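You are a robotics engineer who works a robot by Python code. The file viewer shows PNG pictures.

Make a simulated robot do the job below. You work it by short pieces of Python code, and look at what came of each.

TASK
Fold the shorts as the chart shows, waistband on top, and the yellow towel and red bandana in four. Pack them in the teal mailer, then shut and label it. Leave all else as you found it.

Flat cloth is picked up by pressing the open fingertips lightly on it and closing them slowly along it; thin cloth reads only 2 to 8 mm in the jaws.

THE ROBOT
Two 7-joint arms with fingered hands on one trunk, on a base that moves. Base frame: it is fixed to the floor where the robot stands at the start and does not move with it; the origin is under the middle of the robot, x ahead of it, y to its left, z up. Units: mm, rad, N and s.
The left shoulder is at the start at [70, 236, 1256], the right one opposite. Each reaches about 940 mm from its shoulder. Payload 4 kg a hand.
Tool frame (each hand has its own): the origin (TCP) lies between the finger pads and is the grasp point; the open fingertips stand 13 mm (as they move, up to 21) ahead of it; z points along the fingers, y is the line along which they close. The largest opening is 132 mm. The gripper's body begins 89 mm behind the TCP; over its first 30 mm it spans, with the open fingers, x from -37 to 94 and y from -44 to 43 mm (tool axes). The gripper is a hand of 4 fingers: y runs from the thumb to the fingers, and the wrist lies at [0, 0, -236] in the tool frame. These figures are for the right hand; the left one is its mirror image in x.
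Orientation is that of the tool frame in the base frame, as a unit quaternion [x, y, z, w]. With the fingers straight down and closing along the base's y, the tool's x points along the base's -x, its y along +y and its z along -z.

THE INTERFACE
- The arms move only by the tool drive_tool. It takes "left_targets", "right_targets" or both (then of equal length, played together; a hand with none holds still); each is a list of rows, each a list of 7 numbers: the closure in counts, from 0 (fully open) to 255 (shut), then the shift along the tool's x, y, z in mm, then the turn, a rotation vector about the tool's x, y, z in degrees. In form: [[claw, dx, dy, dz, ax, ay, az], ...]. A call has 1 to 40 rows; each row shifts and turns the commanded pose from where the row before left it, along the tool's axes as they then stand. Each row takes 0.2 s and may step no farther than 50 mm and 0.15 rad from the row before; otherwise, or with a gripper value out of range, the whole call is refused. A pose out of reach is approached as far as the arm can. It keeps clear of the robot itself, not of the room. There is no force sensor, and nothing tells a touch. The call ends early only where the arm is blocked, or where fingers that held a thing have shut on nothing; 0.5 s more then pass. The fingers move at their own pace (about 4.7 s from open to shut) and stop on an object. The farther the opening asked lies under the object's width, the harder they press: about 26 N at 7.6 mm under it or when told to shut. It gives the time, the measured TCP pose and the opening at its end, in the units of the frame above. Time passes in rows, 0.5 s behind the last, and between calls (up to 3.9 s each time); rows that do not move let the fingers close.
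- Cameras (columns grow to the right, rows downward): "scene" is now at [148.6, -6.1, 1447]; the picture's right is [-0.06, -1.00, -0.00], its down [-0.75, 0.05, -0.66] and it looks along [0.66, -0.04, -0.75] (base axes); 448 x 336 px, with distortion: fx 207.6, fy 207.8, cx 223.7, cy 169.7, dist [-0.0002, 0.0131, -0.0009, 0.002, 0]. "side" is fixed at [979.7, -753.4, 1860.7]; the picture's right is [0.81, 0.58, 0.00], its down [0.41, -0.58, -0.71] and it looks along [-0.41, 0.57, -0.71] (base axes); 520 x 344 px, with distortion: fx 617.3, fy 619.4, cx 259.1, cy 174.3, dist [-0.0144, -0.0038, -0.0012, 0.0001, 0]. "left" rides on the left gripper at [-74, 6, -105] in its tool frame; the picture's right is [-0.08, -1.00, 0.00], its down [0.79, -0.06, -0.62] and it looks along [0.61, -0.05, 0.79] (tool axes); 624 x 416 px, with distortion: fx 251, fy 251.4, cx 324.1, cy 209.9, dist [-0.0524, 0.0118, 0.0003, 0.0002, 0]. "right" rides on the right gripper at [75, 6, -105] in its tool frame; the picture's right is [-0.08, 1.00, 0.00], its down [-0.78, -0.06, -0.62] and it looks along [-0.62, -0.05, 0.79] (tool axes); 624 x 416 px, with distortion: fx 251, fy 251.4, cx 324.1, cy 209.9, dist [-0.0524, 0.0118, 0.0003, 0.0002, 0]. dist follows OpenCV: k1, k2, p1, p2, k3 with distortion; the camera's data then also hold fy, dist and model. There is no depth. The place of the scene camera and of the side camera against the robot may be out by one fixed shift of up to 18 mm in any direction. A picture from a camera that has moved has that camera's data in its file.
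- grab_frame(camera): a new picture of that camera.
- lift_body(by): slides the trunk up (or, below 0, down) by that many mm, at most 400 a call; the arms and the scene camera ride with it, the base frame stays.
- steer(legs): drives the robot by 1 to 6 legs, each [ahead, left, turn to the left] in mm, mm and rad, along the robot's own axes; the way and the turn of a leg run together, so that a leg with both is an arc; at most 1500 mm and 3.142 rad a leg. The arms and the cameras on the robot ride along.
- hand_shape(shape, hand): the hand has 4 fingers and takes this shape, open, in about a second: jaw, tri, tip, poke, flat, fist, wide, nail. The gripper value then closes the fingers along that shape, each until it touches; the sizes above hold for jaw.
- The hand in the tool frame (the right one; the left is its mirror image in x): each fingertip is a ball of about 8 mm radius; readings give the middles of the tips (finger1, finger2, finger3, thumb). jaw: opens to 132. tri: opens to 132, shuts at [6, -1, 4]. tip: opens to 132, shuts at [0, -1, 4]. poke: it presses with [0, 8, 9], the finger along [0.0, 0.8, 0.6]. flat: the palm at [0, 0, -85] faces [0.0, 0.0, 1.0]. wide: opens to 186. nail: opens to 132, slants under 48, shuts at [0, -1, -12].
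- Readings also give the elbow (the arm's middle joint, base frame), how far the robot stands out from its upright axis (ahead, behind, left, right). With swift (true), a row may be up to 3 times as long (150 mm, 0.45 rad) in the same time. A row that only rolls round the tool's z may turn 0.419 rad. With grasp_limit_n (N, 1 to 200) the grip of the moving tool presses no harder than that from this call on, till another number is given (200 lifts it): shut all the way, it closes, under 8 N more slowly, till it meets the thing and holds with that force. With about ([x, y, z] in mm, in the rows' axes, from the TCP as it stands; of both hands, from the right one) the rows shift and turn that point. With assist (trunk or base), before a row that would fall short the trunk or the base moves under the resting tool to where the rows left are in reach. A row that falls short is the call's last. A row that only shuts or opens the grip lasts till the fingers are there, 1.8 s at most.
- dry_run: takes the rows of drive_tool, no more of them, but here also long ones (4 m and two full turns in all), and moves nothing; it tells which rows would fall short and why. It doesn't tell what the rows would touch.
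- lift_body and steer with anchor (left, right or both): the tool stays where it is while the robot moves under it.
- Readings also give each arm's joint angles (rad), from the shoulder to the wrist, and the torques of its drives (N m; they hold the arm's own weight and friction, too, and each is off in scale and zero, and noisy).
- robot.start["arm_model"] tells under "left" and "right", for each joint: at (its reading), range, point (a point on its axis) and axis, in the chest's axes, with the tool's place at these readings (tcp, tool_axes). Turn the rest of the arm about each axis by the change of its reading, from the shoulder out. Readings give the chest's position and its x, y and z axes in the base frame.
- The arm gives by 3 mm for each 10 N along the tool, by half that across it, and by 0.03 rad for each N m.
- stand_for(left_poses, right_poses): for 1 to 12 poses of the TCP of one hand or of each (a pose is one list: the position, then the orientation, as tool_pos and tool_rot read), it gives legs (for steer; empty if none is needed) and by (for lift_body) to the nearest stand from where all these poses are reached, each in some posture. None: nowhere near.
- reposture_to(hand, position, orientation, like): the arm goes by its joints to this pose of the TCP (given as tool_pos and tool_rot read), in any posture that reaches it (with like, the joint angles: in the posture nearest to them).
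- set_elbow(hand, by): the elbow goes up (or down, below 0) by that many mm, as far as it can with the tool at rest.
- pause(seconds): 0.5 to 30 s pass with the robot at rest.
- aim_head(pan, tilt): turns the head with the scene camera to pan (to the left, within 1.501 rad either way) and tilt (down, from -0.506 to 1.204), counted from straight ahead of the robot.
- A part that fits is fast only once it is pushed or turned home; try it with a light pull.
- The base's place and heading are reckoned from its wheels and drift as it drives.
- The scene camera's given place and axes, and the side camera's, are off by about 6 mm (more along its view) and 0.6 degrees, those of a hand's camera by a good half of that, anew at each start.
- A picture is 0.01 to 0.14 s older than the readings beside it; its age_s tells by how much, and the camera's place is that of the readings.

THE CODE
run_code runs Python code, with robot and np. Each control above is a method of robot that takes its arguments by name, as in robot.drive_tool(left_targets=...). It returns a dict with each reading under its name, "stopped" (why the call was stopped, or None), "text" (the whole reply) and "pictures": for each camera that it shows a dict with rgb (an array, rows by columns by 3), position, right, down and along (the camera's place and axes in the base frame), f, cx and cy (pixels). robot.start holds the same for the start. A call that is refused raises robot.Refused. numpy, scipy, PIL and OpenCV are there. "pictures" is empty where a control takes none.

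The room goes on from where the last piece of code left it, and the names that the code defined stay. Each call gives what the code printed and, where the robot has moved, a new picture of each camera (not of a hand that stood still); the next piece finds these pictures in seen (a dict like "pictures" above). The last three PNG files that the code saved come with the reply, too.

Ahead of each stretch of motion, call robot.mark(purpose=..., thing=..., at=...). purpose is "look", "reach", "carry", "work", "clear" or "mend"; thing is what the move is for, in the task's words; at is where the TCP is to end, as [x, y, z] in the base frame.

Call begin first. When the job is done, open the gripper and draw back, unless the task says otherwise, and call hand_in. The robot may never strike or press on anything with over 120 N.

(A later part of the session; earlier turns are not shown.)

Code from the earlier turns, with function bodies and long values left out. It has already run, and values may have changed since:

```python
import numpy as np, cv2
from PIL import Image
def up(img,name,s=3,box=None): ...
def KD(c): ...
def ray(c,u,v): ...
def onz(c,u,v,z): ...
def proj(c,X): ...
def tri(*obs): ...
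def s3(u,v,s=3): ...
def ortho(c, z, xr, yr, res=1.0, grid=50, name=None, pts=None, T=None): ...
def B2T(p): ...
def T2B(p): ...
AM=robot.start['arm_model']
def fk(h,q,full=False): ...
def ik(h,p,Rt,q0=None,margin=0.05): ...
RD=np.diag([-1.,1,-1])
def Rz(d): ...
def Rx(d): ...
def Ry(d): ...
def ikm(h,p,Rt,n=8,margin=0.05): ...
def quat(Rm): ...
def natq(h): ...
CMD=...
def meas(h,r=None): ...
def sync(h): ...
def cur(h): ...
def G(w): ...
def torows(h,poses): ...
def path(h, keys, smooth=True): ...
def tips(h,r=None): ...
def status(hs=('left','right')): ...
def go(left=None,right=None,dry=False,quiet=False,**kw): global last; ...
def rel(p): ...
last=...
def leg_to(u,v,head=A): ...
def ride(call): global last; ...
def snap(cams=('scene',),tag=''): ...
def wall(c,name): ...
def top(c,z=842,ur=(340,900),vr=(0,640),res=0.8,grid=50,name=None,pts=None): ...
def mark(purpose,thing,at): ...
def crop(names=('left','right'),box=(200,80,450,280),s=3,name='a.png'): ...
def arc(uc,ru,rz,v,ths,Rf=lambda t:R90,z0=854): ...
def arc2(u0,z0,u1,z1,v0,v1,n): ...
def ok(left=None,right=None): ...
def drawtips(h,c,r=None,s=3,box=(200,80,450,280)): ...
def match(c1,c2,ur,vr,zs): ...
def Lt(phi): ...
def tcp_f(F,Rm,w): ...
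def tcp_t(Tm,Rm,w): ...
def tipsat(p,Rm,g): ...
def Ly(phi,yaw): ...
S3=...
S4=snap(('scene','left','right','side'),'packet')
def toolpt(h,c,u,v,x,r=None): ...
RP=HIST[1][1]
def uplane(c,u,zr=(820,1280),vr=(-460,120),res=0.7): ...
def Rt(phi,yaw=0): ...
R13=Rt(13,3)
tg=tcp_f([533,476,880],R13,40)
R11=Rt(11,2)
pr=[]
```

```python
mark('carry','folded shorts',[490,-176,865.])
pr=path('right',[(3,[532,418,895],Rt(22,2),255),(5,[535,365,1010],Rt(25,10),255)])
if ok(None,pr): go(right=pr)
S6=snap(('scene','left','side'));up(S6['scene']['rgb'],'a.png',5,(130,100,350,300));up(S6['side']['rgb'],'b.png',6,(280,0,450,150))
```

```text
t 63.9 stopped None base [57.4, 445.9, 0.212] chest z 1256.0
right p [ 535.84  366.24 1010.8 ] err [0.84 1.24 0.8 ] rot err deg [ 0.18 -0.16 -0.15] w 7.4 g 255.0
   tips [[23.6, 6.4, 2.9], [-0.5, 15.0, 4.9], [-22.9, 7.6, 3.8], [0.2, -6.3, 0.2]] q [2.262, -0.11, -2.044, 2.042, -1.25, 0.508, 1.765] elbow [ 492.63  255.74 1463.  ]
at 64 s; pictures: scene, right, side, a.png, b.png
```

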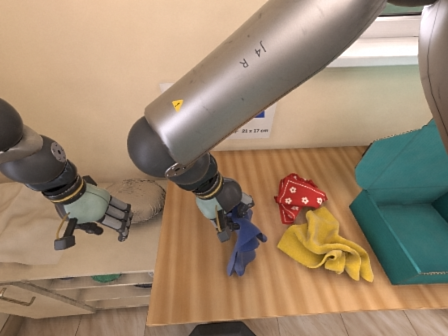

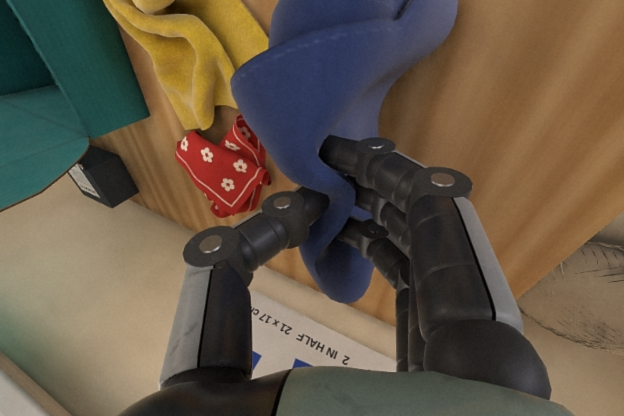

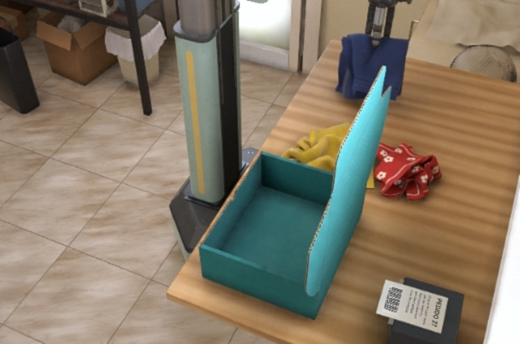

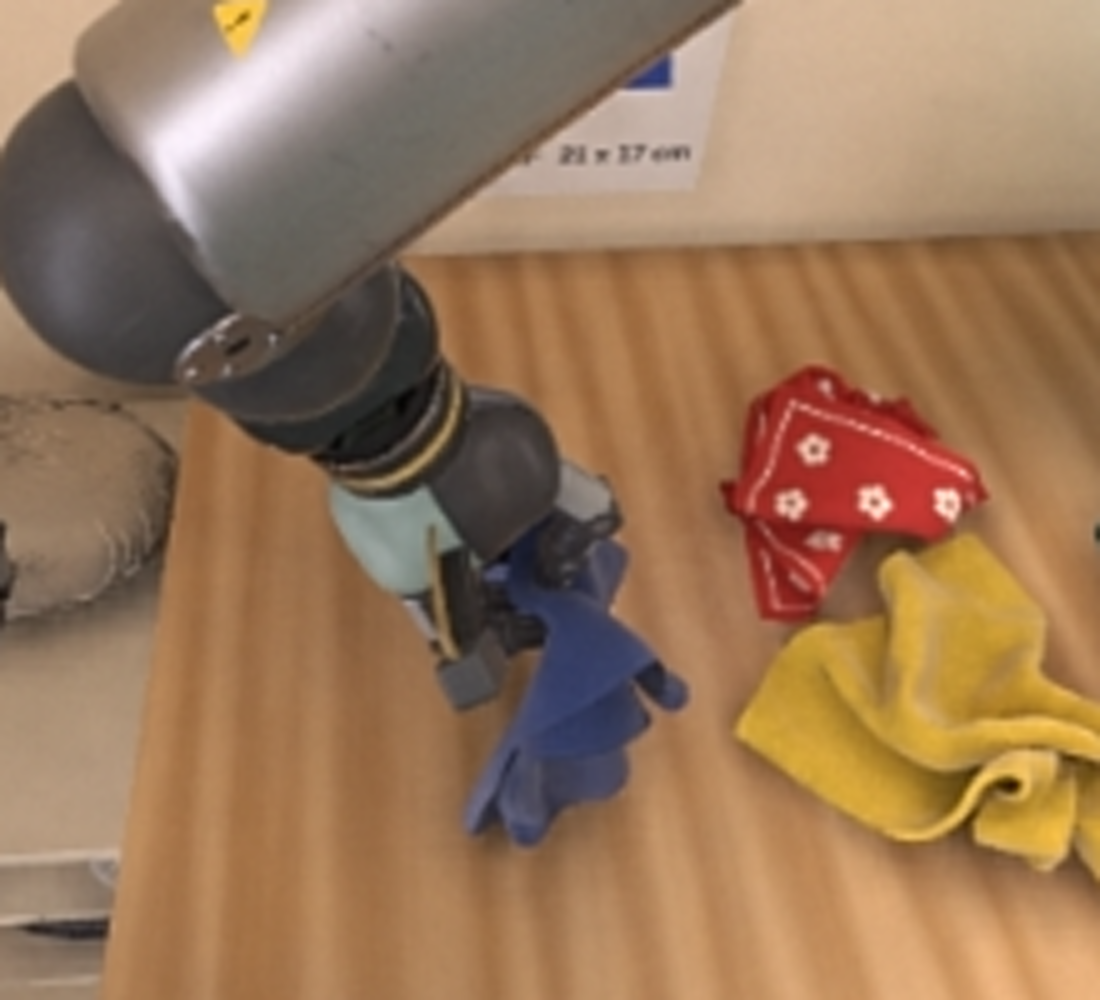

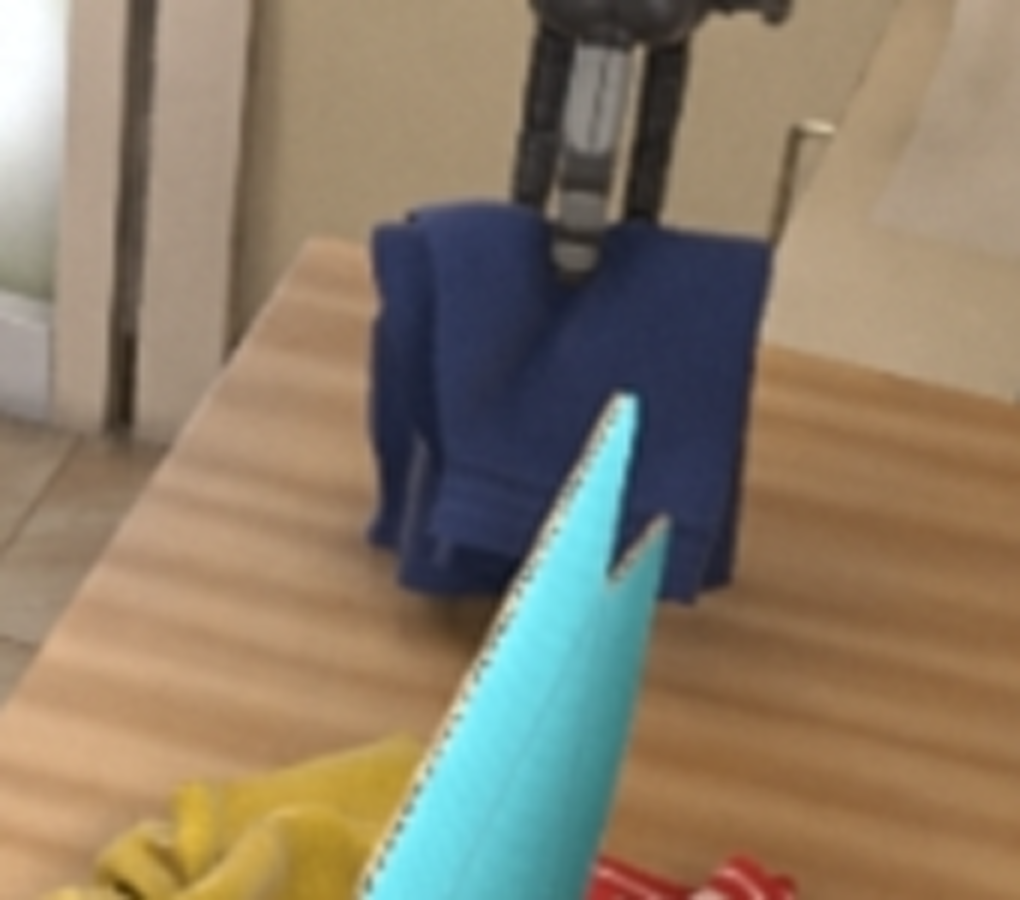

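```python
pr=path('right',[(6,[570,250,1075],Rt(15,55),255),(6,[565,40,1100],Rt(15,88),255),(6,[565,-150,1095],Rt(30,90),255),(3,[570,-176,1070],Rt(35,90),255)])
rest=[(np.array([585,-176,1000.]),Rt(40,90),255),(np.array([540,-176,920.]),Rt(35,90),255),(np.array([495,-176,865.]),Rt(18,90),255)]
if ok(None,pr+rest): 
    go(right=pr)
    S6=snap(('scene','right','side'));up(S6['scene']['rgb'],'a.png',5,(280,100,448,300));up(S6['side']['rgb'],'b.png',4,(150,80,450,340))
```

```text
right hand would fall short: row 12, 13, 14, 15, 16, 17, 18, 19, 20, 21, 22, 23, 24 (row 12: joint 1, 3, 5 at its end (1 is at the shoulder); short by 4.0 mm and 0.0 rad; another posture of the arm reaches the last pose; with assist the robot looks for a place from which the rows are in reach)
right fingertips at the last pose, as now bent (base frame): [[522.0, -93.0, 860.0], [509.0, -72.0, 854.0], [511.0, -48.0, 859.0], [527.0, -68.0, 867.0]]
at 68 s; pictures: scene, side
```

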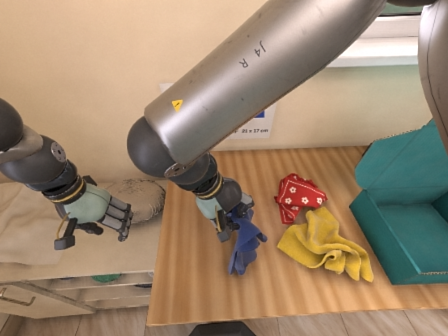

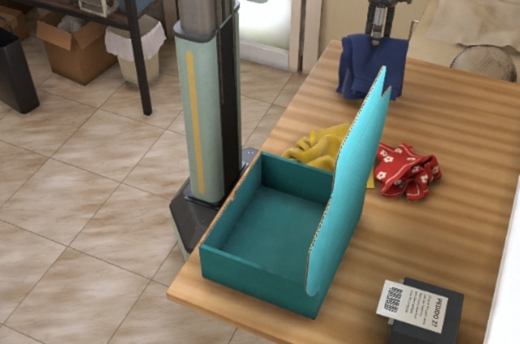

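```python
def feas(h,poses,base,zc,q0=None,margin=0.06,verbose=False):
    q=np.array(last[h+'_joint angles']) if q0 is None else np.array(q0);worst=0;Rb=Rz(-base[2] if len(base)>2 else 0);mm=9
    rg=np.array(AM[h]['range'])
    for p in poses:
        pc=Rb@(np.array(p[0])-[base[0],base[1],0])-[4,0,zc]
        q,e,er=ik(h,pc,Rb@p[1],q,margin);worst=max(worst,e+200*er)
        if verbose:
            el=Rb.T@(fk(h,q,True)[2][3]+[4,0,zc])+[base[0],base[1],0];print('  ',np.array(p[0]),q,round(e+200*er,1),el)
    return round(worst,1),q
box_poses=[(np.array([560,-20,1100.]),Rt(15,88)),(np.array([570,-176,1090.]),Rt(30,90))]+rest
for ub in (60,100,147):
  for vb in (150,250,330):
    print(ub,vb,[feas('right',box_poses,(ub,vb),zc,[1.9,0.7,-2.1,2.0,-1.1,0.2,-0.3])[0] for zc in (1256,1330,1400)])
```

```text
60 150 [np.float64(0.0), np.float64(0.0), np.float64(0.0)]
60 250 [np.float64(0.0), np.float64(0.0), np.float64(0.0)]
60 330 [np.float64(0.8), np.float64(0.0), np.float64(0.0)]
100 150 [np.float64(2.6), np.float64(0.0), np.float64(0.0)]
100 250 [np.float64(0.1), np.float64(0.0), np.float64(0.0)]
100 330 [np.float64(0.0), np.float64(0.0), np.float64(0.0)]
147 150 [np.float64(49.1), np.float64(36.3), np.float64(19.4)]
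147 250 [np.float64(64.5), np.float64(6.4), np.float64(0.0)]
147 330 [np.float64(97.2), np.float64(0.0), np.float64(0.0)]
at 68 s; pictures: none, as the robot has not moved
```

```python
def ride(call):
    # a base or trunk move: the commanded poses ride along with the chest
    global last
    def chest(r):
        x,y,th=r['robot x, y, heading'];return np.array([x,y,0.]),Rz(np.degrees(th))
    before={h:np.array(last[h+'_tool_pos']) for h in CMD}
    last=call()
    for h in ('left','right'): sync(h)
    if last['stopped']: print('STOPPED',last['text'])
    print('base',B2T([*last['robot x, y, heading'][:2],0]),last['robot x, y, heading'][2],'chest',last['chest position'][2])
ride(lambda: robot.lift_body(by=90))
ride(lambda: robot.steer(legs=[leg_to(95,290,last['robot x, y, heading'][2])]))
status()
pr=path('right',[(6,[530,110,1105],Rt(20,55),255),(5,[552,-50,1105],Rt(25,88),255),(5,[570,-176,1080],Rt(35,90),255)])
if ok(None,pr+rest): 
    go(right=pr)
    S6=snap(('scene','right','side'));up(S6['scene']['rgb'],'a.png',5,(250,100,448,300));up(S6['side']['rgb'],'b.png',4,(150,80,450,340))
```

```text
base [147.39 424.73   0.  ] 0.212 chest 1346.2
base [ 94.29 284.02   0.  ] 0.202 chest 1346.3
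t 72.2 stopped None base [34.2, 297.3, 0.202] chest z 1346.3
left p [ 475.24  532.35 1078.7 ] err [0. 0. 0.] rot err deg [0. 0. 0.] w 42.3 g 174.0
   tips [[-23.0, 29.1, 5.4], [0.2, 29.1, 5.0], [23.5, 28.9, 5.0], [-0.3, -32.0, 2.3]] q [2.166, 1.04, -2.105, 2.382, -1.269, 0.218, 1.304] elbow [ 338.1  806.9 1445.2]
right p [ 480.6   225.56 1100.9 ] err [0. 0. 0.] rot err deg [0. 0. 0.] w 6.8 g 255.0
   tips [[23.6, 6.4, 2.9], [-0.5, 15.0, 4.9], [-22.9, 7.6, 3.8], [-0.2, -6.1, 0.0]] q [2.26, -0.112, -2.044, 2.039, -1.25, 0.51, 1.765] elbow [ 436.88  116.09 1553.  ]
t 76.6 stopped None base [34.3, 297.5, 0.202] chest z 1346.6
right p [ 569.37 -175.37 1080.  ] err [-0.63  0.63  0.  ] rot err deg [-0.26  0.11 -0.14] w 5.9 g 255.0
   tips [[23.6, 6.4, 2.9], [-0.5, 15.0, 4.9], [-22.6, 6.5, 4.2], [-0.2, -6.1, 0.0]] q [2.196, 1.785, -2.112, 2.231, -1.141, -0.321, -1.196] elbow [ 134.29 -295.52 1305.9 ]
at 77 s; pictures: scene, right, left, side, a.png, b.png
```

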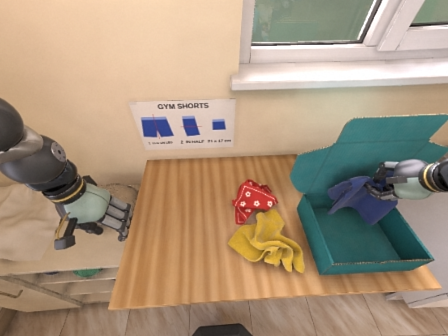

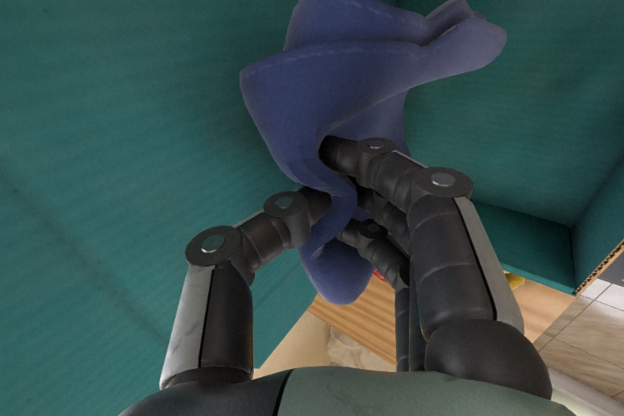

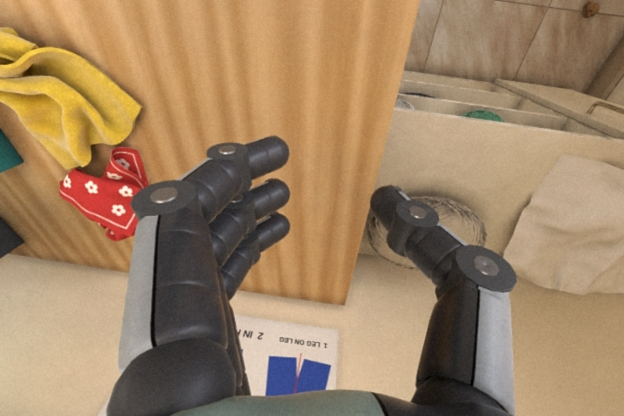

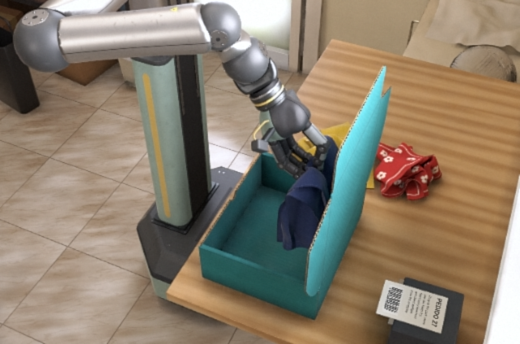

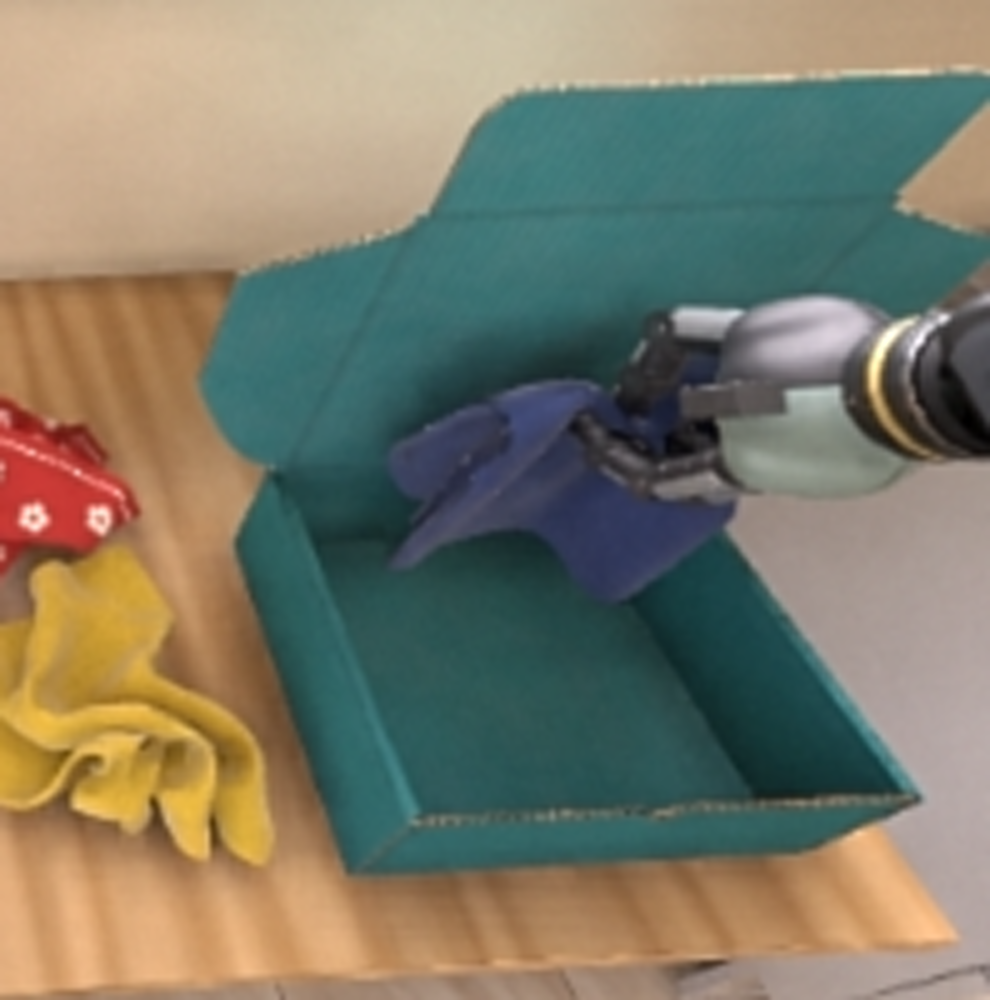

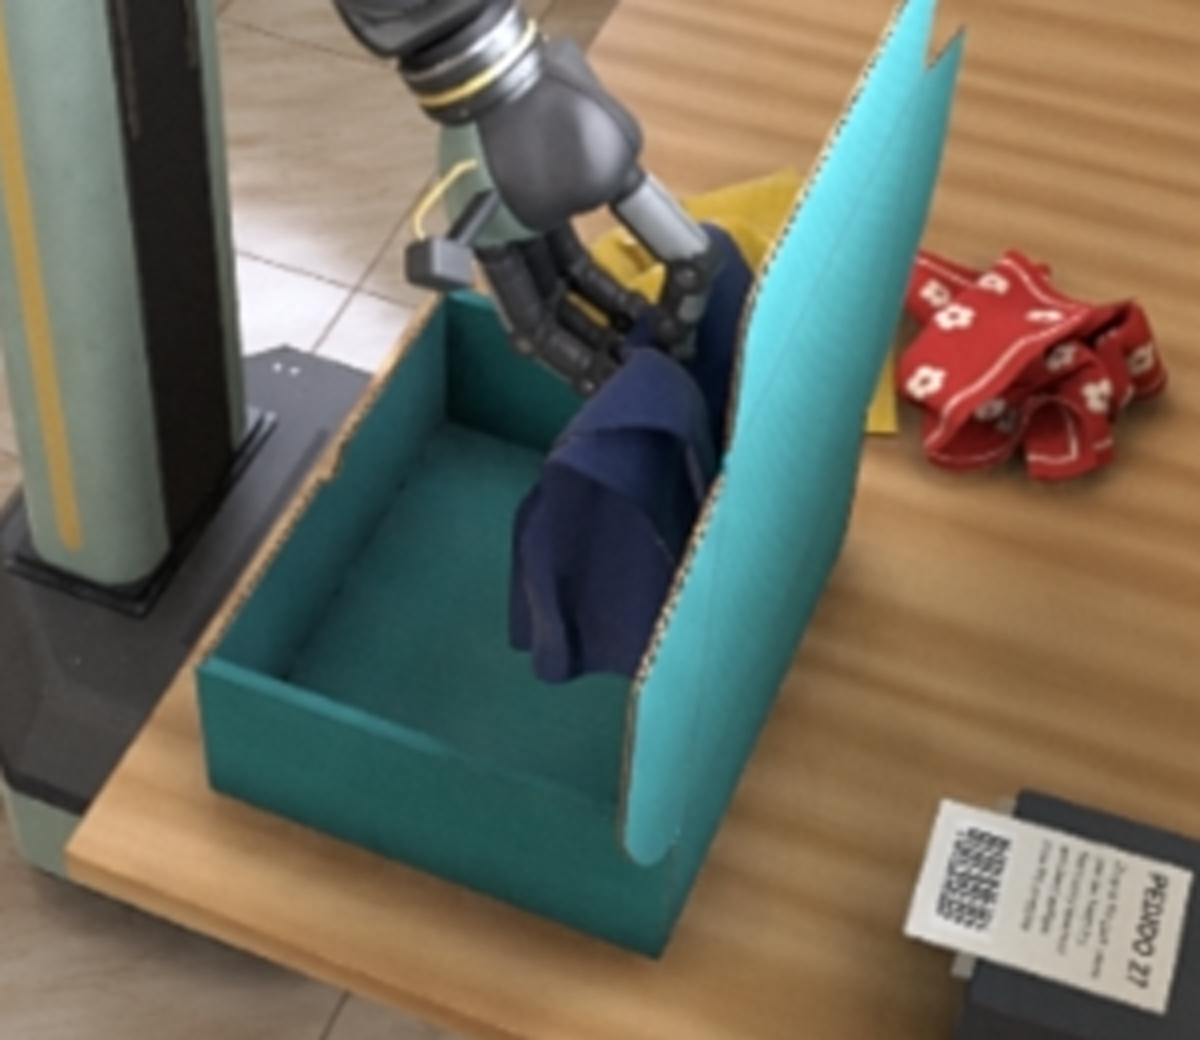

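```python
X,e=tri((S6['right'],505,38),(S6['side'],278.7,241.2),(S6['scene'],372,220));print('right corner',B2T(X),e)
X,e=tri((S6['right'],470,2),(S6['side'],288,250));print('right corner 2',B2T(X),e)
for z in (930,950,970): print('left corner',B2T(onz(S6['scene'],329,213.6,z)),B2T(onz(S6['right'],407,150,z)))
Image.fromarray(np.hstack([top(S6['scene'],z=934,ur=(360,700),vr=(-380,40),res=0.7,grid=20),top(S6['right'],z=934,ur=(360,700),vr=(-380,40),res=0.7,grid=20)])).save('a.png')
up(np.clip(S6['right']['rgb']*1.6,0,255).astype('u1'),'b.png',2.5)
```

```text
right corner [ 531.36 -227.81  915.85] [11.8, 2.3, 10.4]
right corner 2 [ 553.54 -249.25  919.86] [7.0, 7.0]
left corner [565.89 -87.9  930.  ] [ 576.42 -137.43  930.  ]
left corner [555.23 -75.85 950.  ] [ 570.2  -146.97  950.  ]
left corner [544.57 -63.79 970.  ] [ 563.97 -156.51  970.  ]
at 77 s; pictures: a.png, b.png
```

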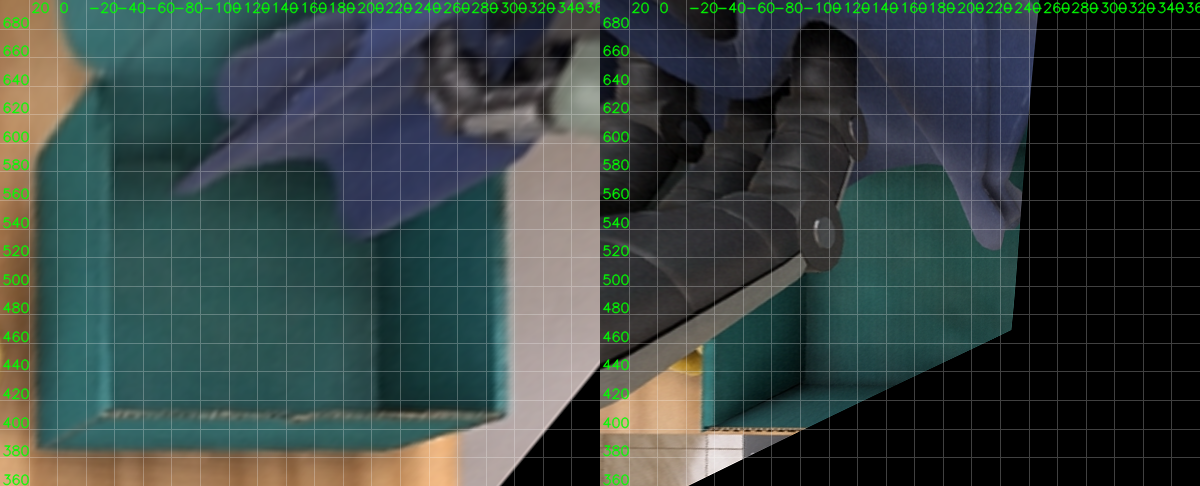

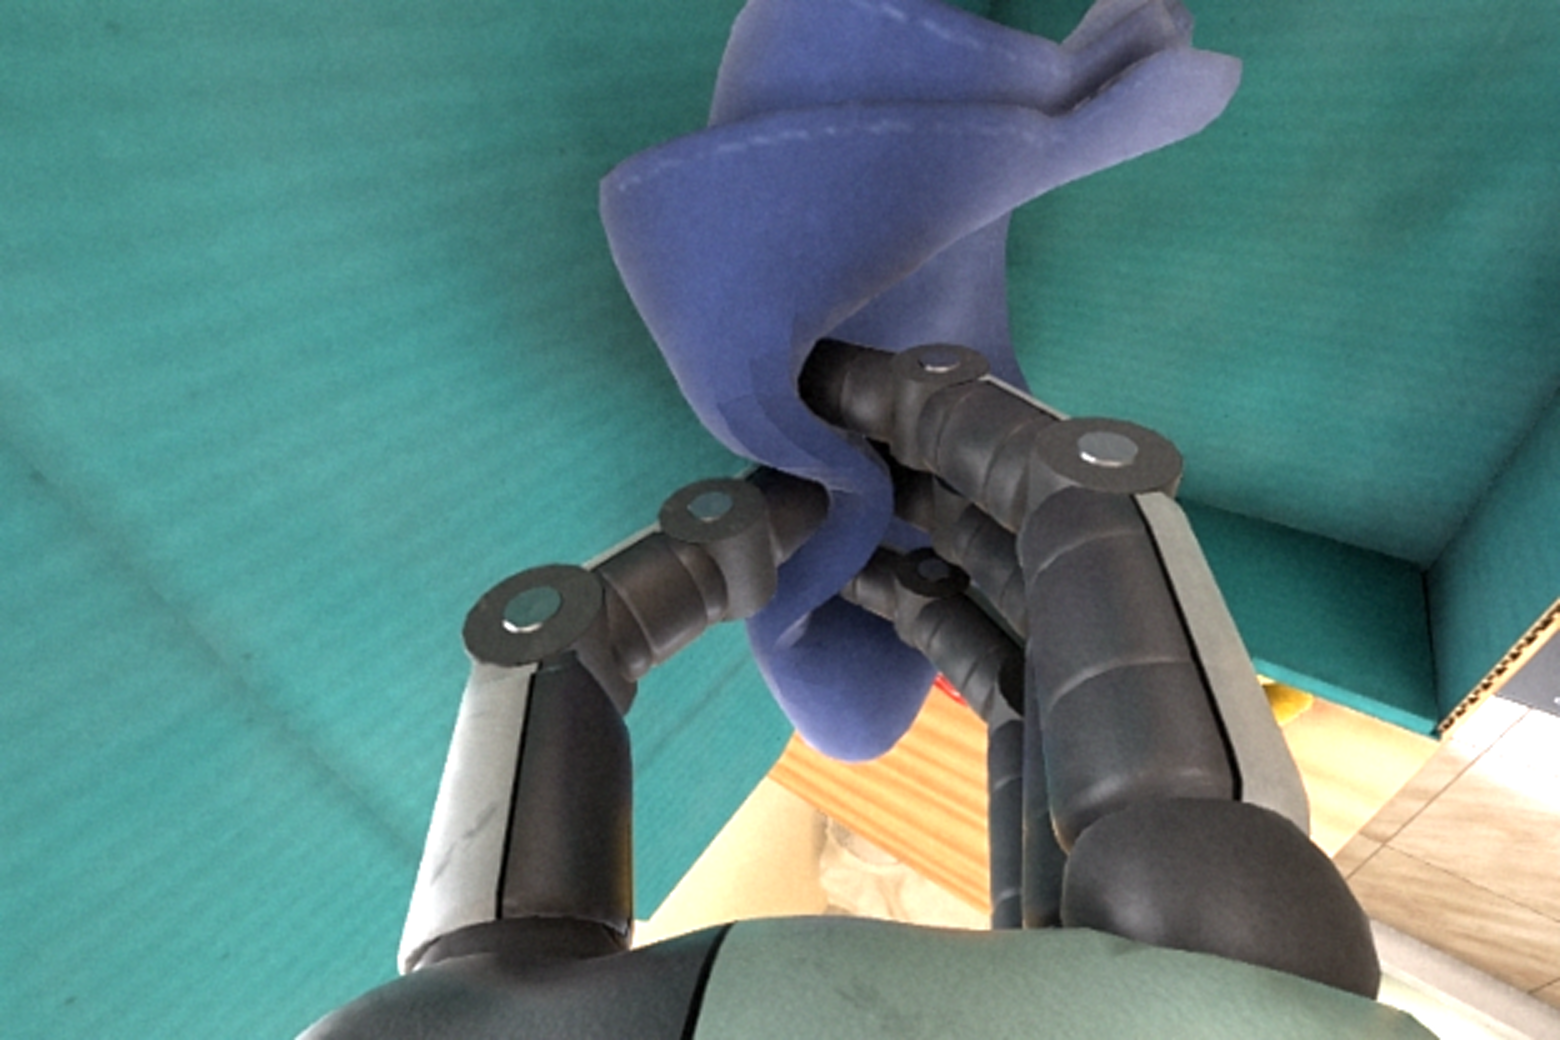

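```python
pr=path('right',[(4,[606,-174,1012],Rt(52,90),255),(4,[545,-174,990],Rt(46,90),255),(4,[492,-174,945],Rt(32,90),255),(4,[478,-174,885],Rt(14,90),255)])
if ok(None,pr): 
    go(right=pr)
    S6=snap(('scene','right','side'));up(np.clip(S6['scene']['rgb']*1.4,0,255).astype('u1'),'a.png',6,(280,150,448,300));up(np.clip(S6['side']['rgb']*1.6,0,255).astype('u1'),'b.png',5,(180,110,380,330))
```

```text
t 83.4 stopped None base [34.3, 297.5, 0.202] chest z 1345.2
right p [ 477.23 -172.87  885.1 ] err [-0.77  1.13  0.1 ] rot err deg [ 0.04  0.11 -0.02] w 5.9 g 255.0
   tips [[22.6, 5.6, 2.7], [0.5, 15.5, 6.5], [-22.6, 6.5, 4.2], [0.3, -3.9, -1.0]] q [1.525, 1.587, -2.086, 2.063, -0.826, -0.346, -1.232] elbow [ 183.93 -298.02 1329.  ]
at 84 s; pictures: scene, right, side, a.png, b.png
```

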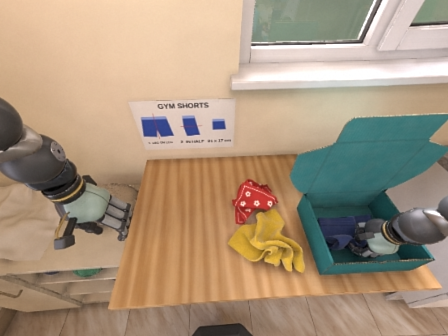

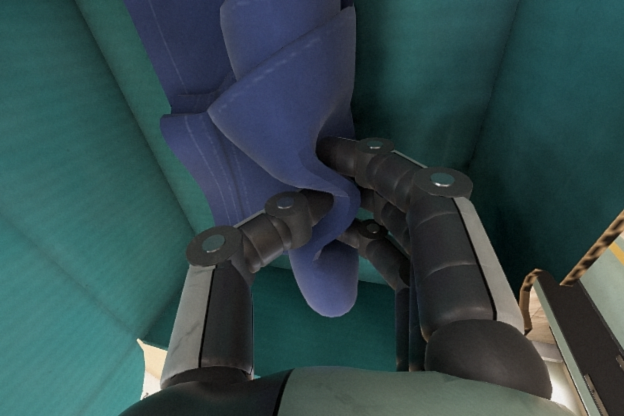

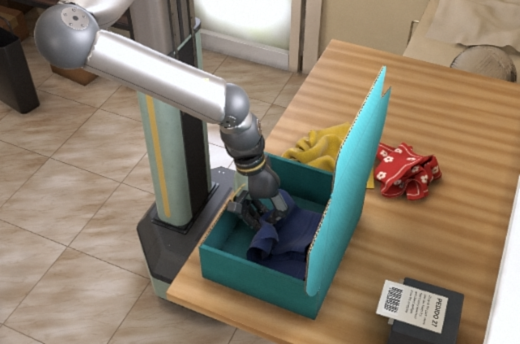

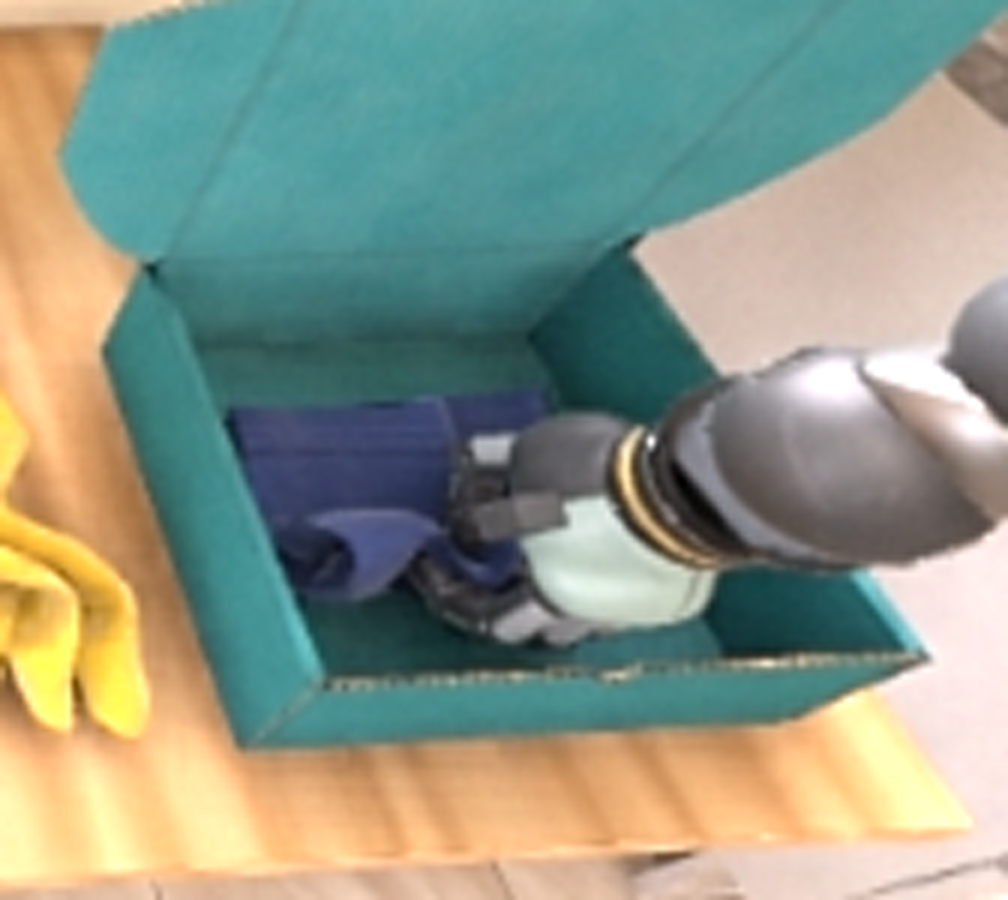

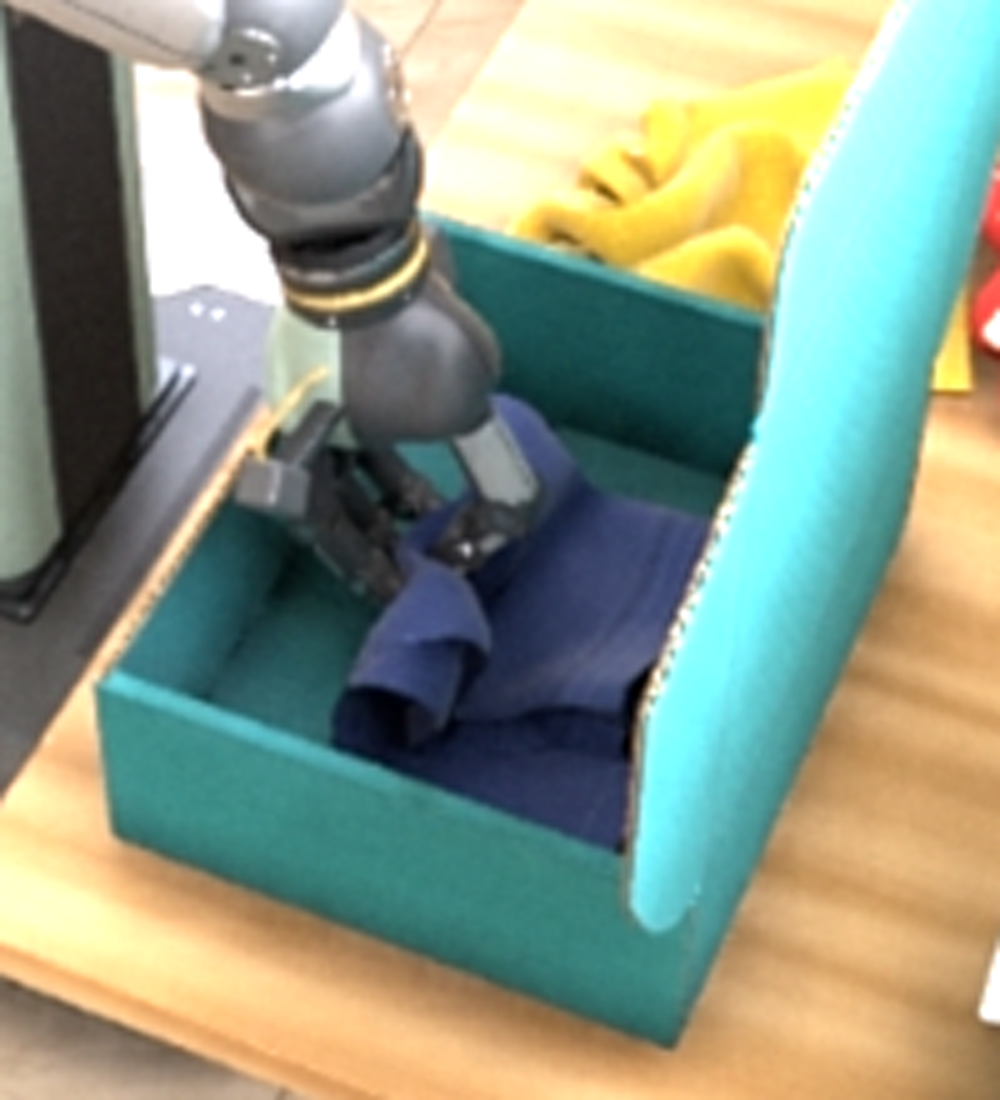

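```python
pr=path('right',[(2,[484,-174,868],Rt(20,90),255),(3,[506,-174,864],Rt(24,90),255)])
if ok(None,pr): go(right=pr,quiet=True)
mark('clear','folded shorts',[478,-174,875.])
pr=path('right',[(7,[484,-174,870],Rt(8,90),G(36))])
if ok(None,pr): go(right=pr)
def lookbox():
    D=snap(('scene','right','side'));up(np.clip(D['scene']['rgb']*1.4,0,255).astype('u1'),'a.png',6,(280,150,448,300));up(np.clip(D['side']['rgb']*1.6,0,255).astype('u1'),'b.png',5,(180,110,380,330));return D
_=lookbox()
```

```text
t 87.7 stopped None base [34.3, 297.6, 0.202] chest z 1345.3
right p [ 483.98 -172.85  869.6 ] err [-0.02  1.15 -0.4 ] rot err deg [0.08 0.08 0.  ] w 36.4 g 185.0
   tips [[22.9, 25.6, 6.1], [-0.3, 26.3, 5.1], [-23.0, 25.6, 5.2], [0.2, -27.6, 2.6]] q [1.497, 1.466, -2.063, 1.958, -0.908, -0.269, -1.168] elbow [ 225.88 -293.3  1325.9 ]
at 88 s; pictures: scene, right, side, a.png, b.png
```

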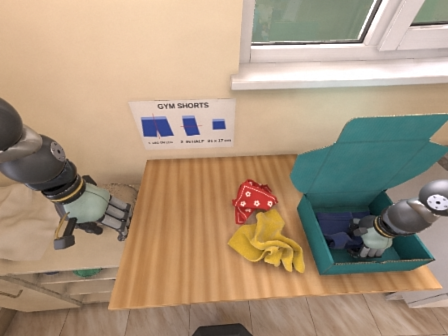

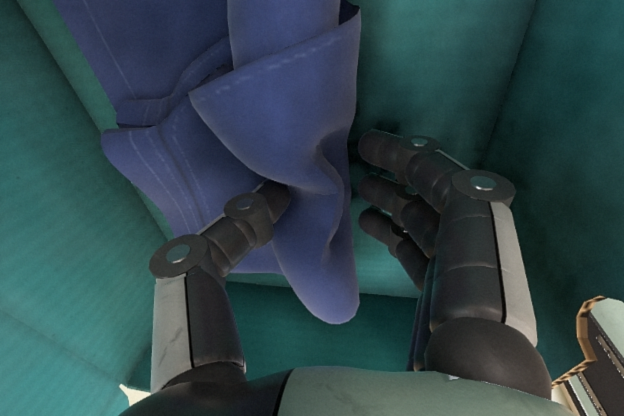

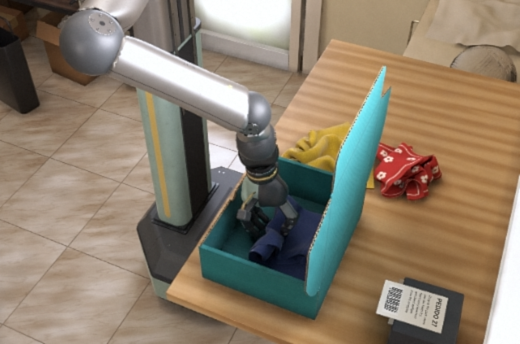

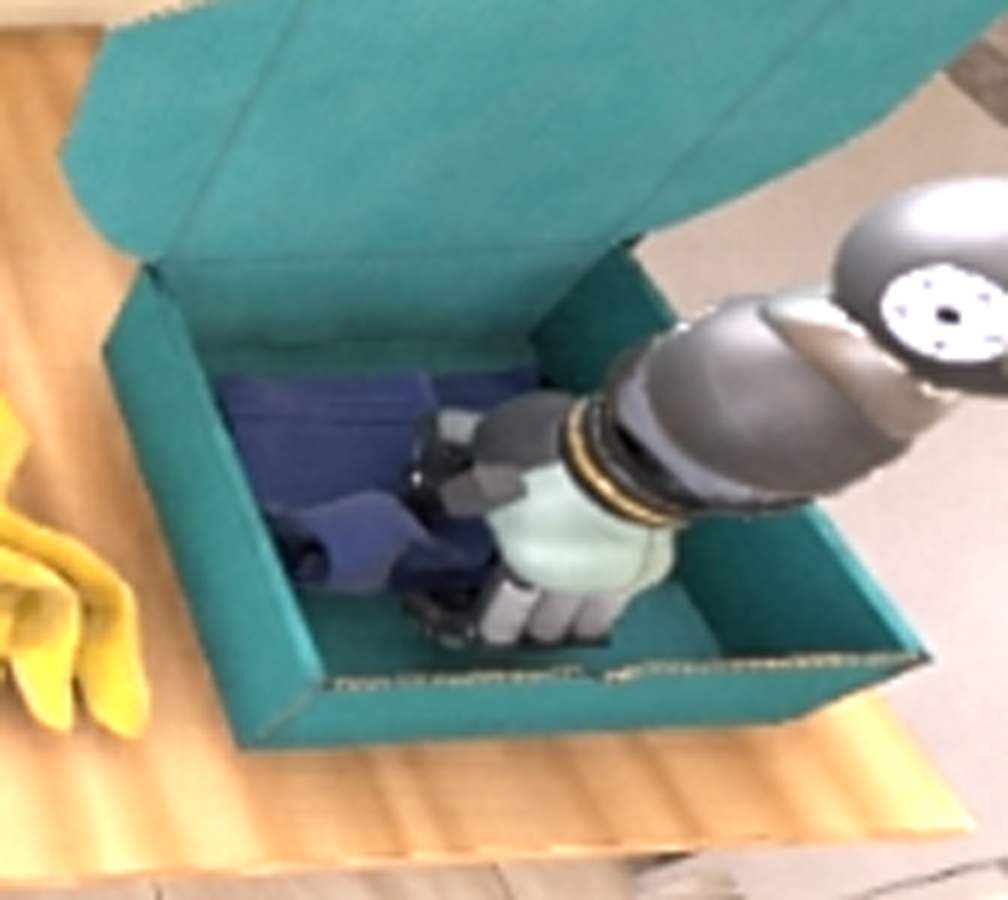

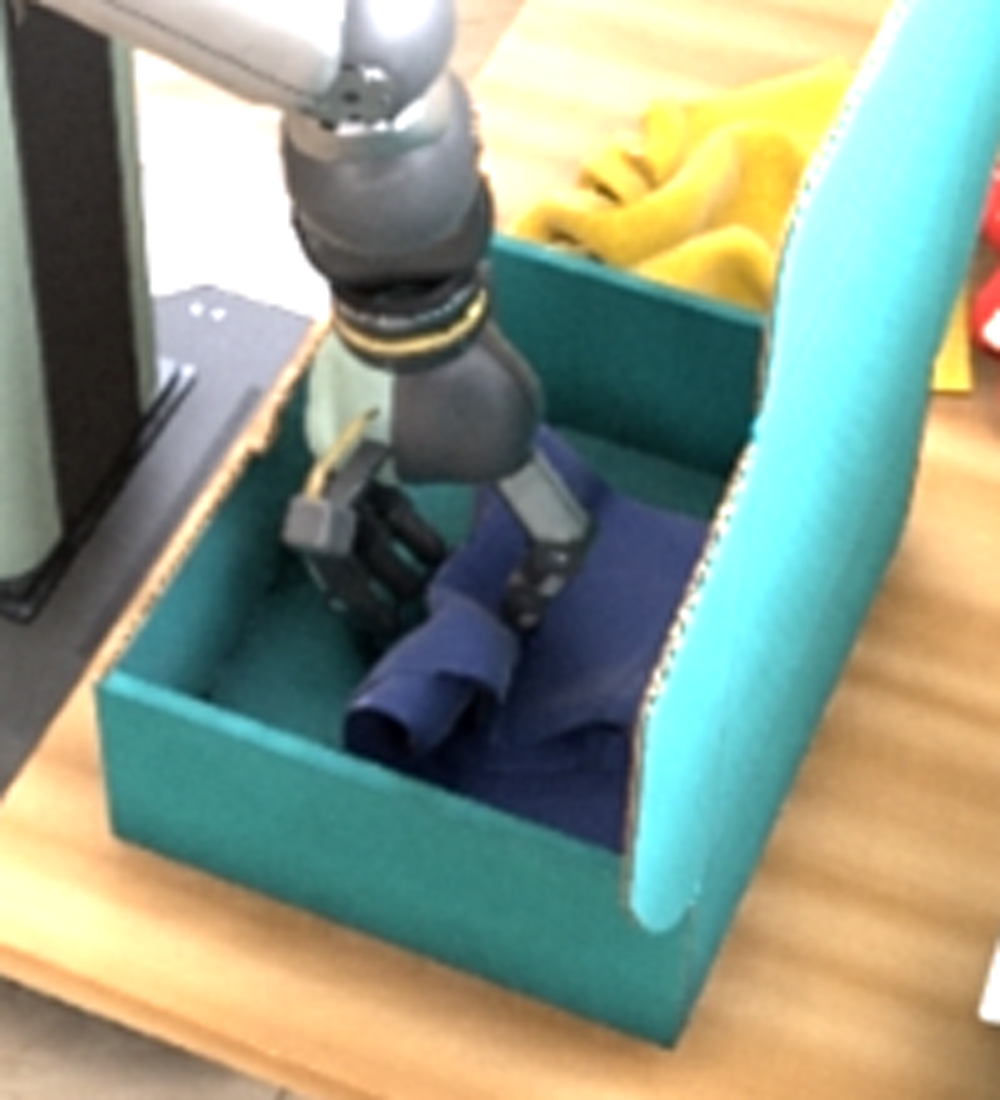

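```python
mark('work','folded shorts (smooth the fold)',[446,-174,885.])
pr=[]
for u,z,phi in [(510,871,2),(505,872,-5),(498,873,-12),(490,873,-18),(481,872,-23),(473,871,-26),(467,870,-28)]:
    Rm=Rt(phi,90);pr.append((tcp_t([u,-174,z],Rm,36),Rm,G(36)))
print(tipsat(*pr[-1]))
if ok(None,pr): go(right=pr)
_=lookbox()
```

```text
[[ 418.62 -197.    894.03]
 [ 418.62 -174.    894.03]
 [ 418.62 -151.    894.03]
 [ 467.   -174.    870.  ]]
t 89.8 stopped None base [34.3, 297.6, 0.202] chest z 1346.9
right p [ 444.04 -173.29  885.5 ] err [-0.32  0.71 -0.5 ] rot err deg [-0.23  0.17 -0.03] w 37.3 g 185.0
   tips [[22.9, 25.6, 6.1], [-0.3, 26.3, 5.1], [-23.0, 25.6, 5.2], [0.2, -27.6, 2.6]] q [1.566, 1.03, -2.185, 1.531, -1.393, 0.246, -1.122] elbow [ 364.61 -234.64 1328.1 ]
at 90 s; pictures: scene, right, side, a.png, b.png
```

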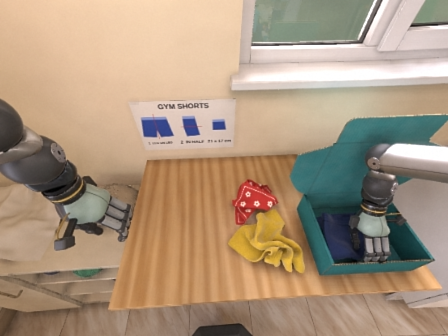

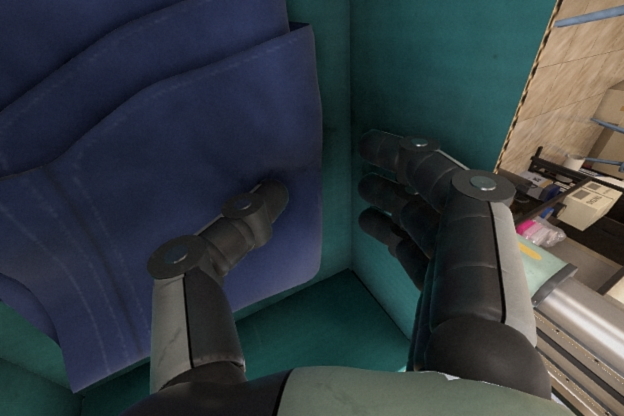

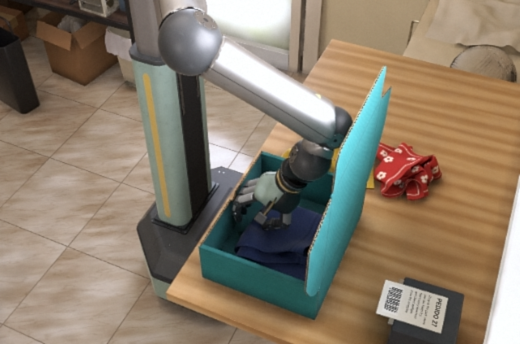

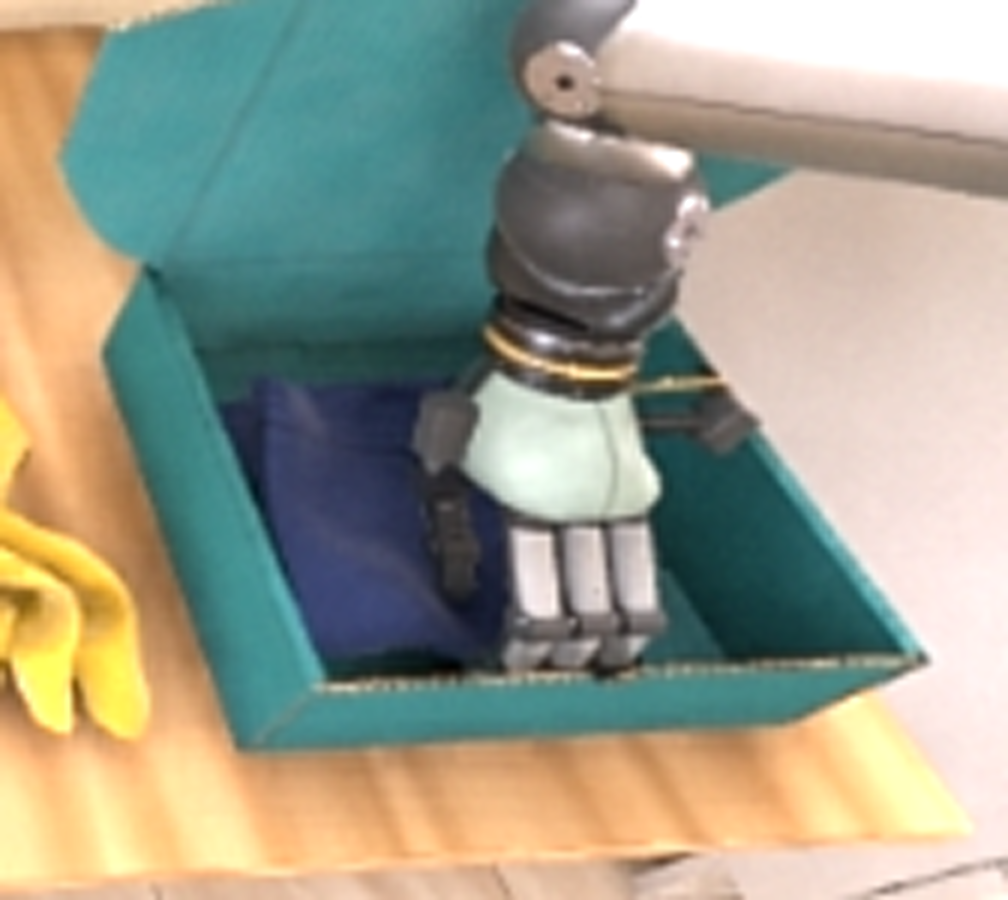

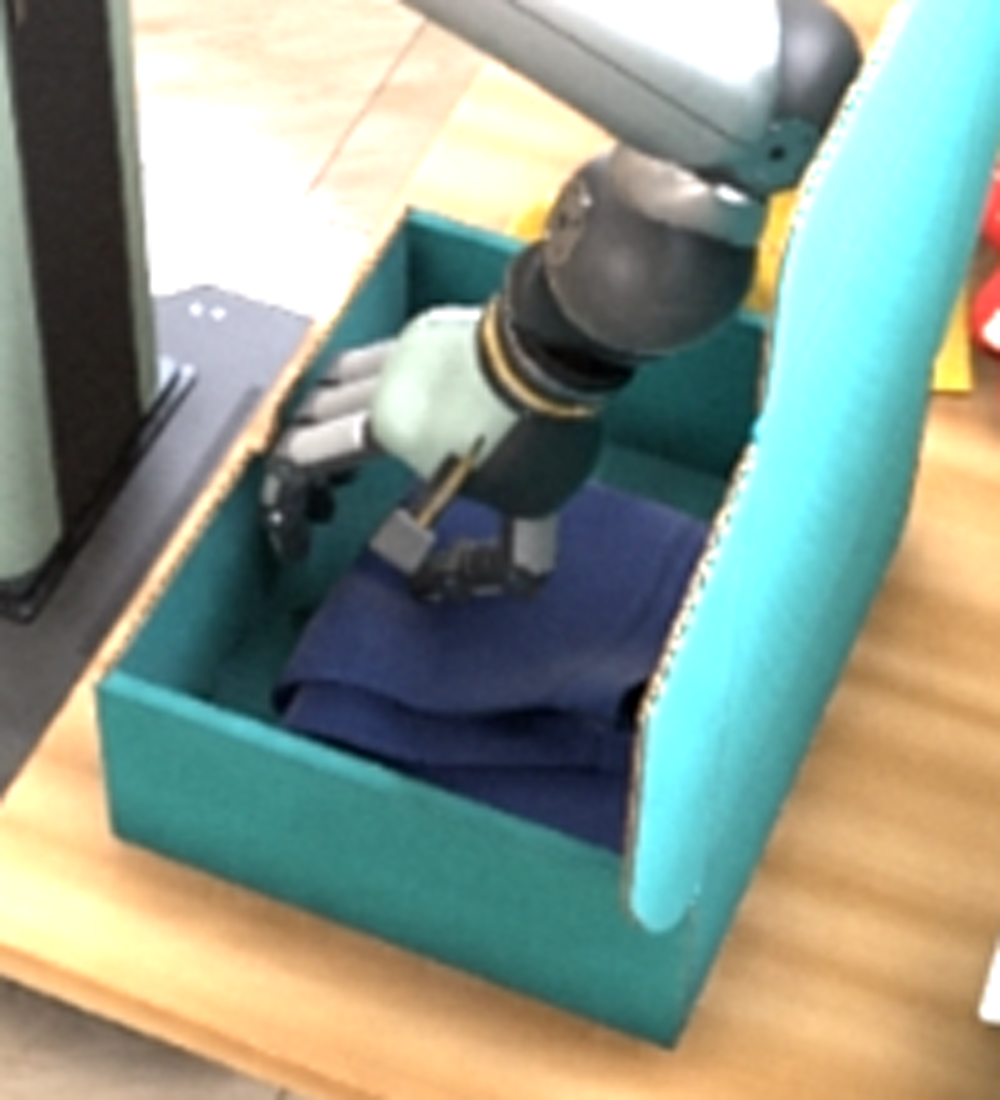

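```python
up(RP['left']['rgb'],'a.png',4,(310,0,624,230))
up(S3['right']['rgb'],'b.png',3.3,(80,0,500,240))
Image.fromarray(np.hstack([top(RP['left'],z=845,ur=(380,820),vr=(-20,280),res=0.5,grid=20),top(S3['right'],z=845,ur=(380,820),vr=(-20,280),res=0.5,grid=20),top(S6['scene'],z=845,ur=(380,820),vr=(-20,280),res=0.5,grid=20)])).save('c.png')
```

```text
at 90 s; pictures: a.png, b.png, c.png
```

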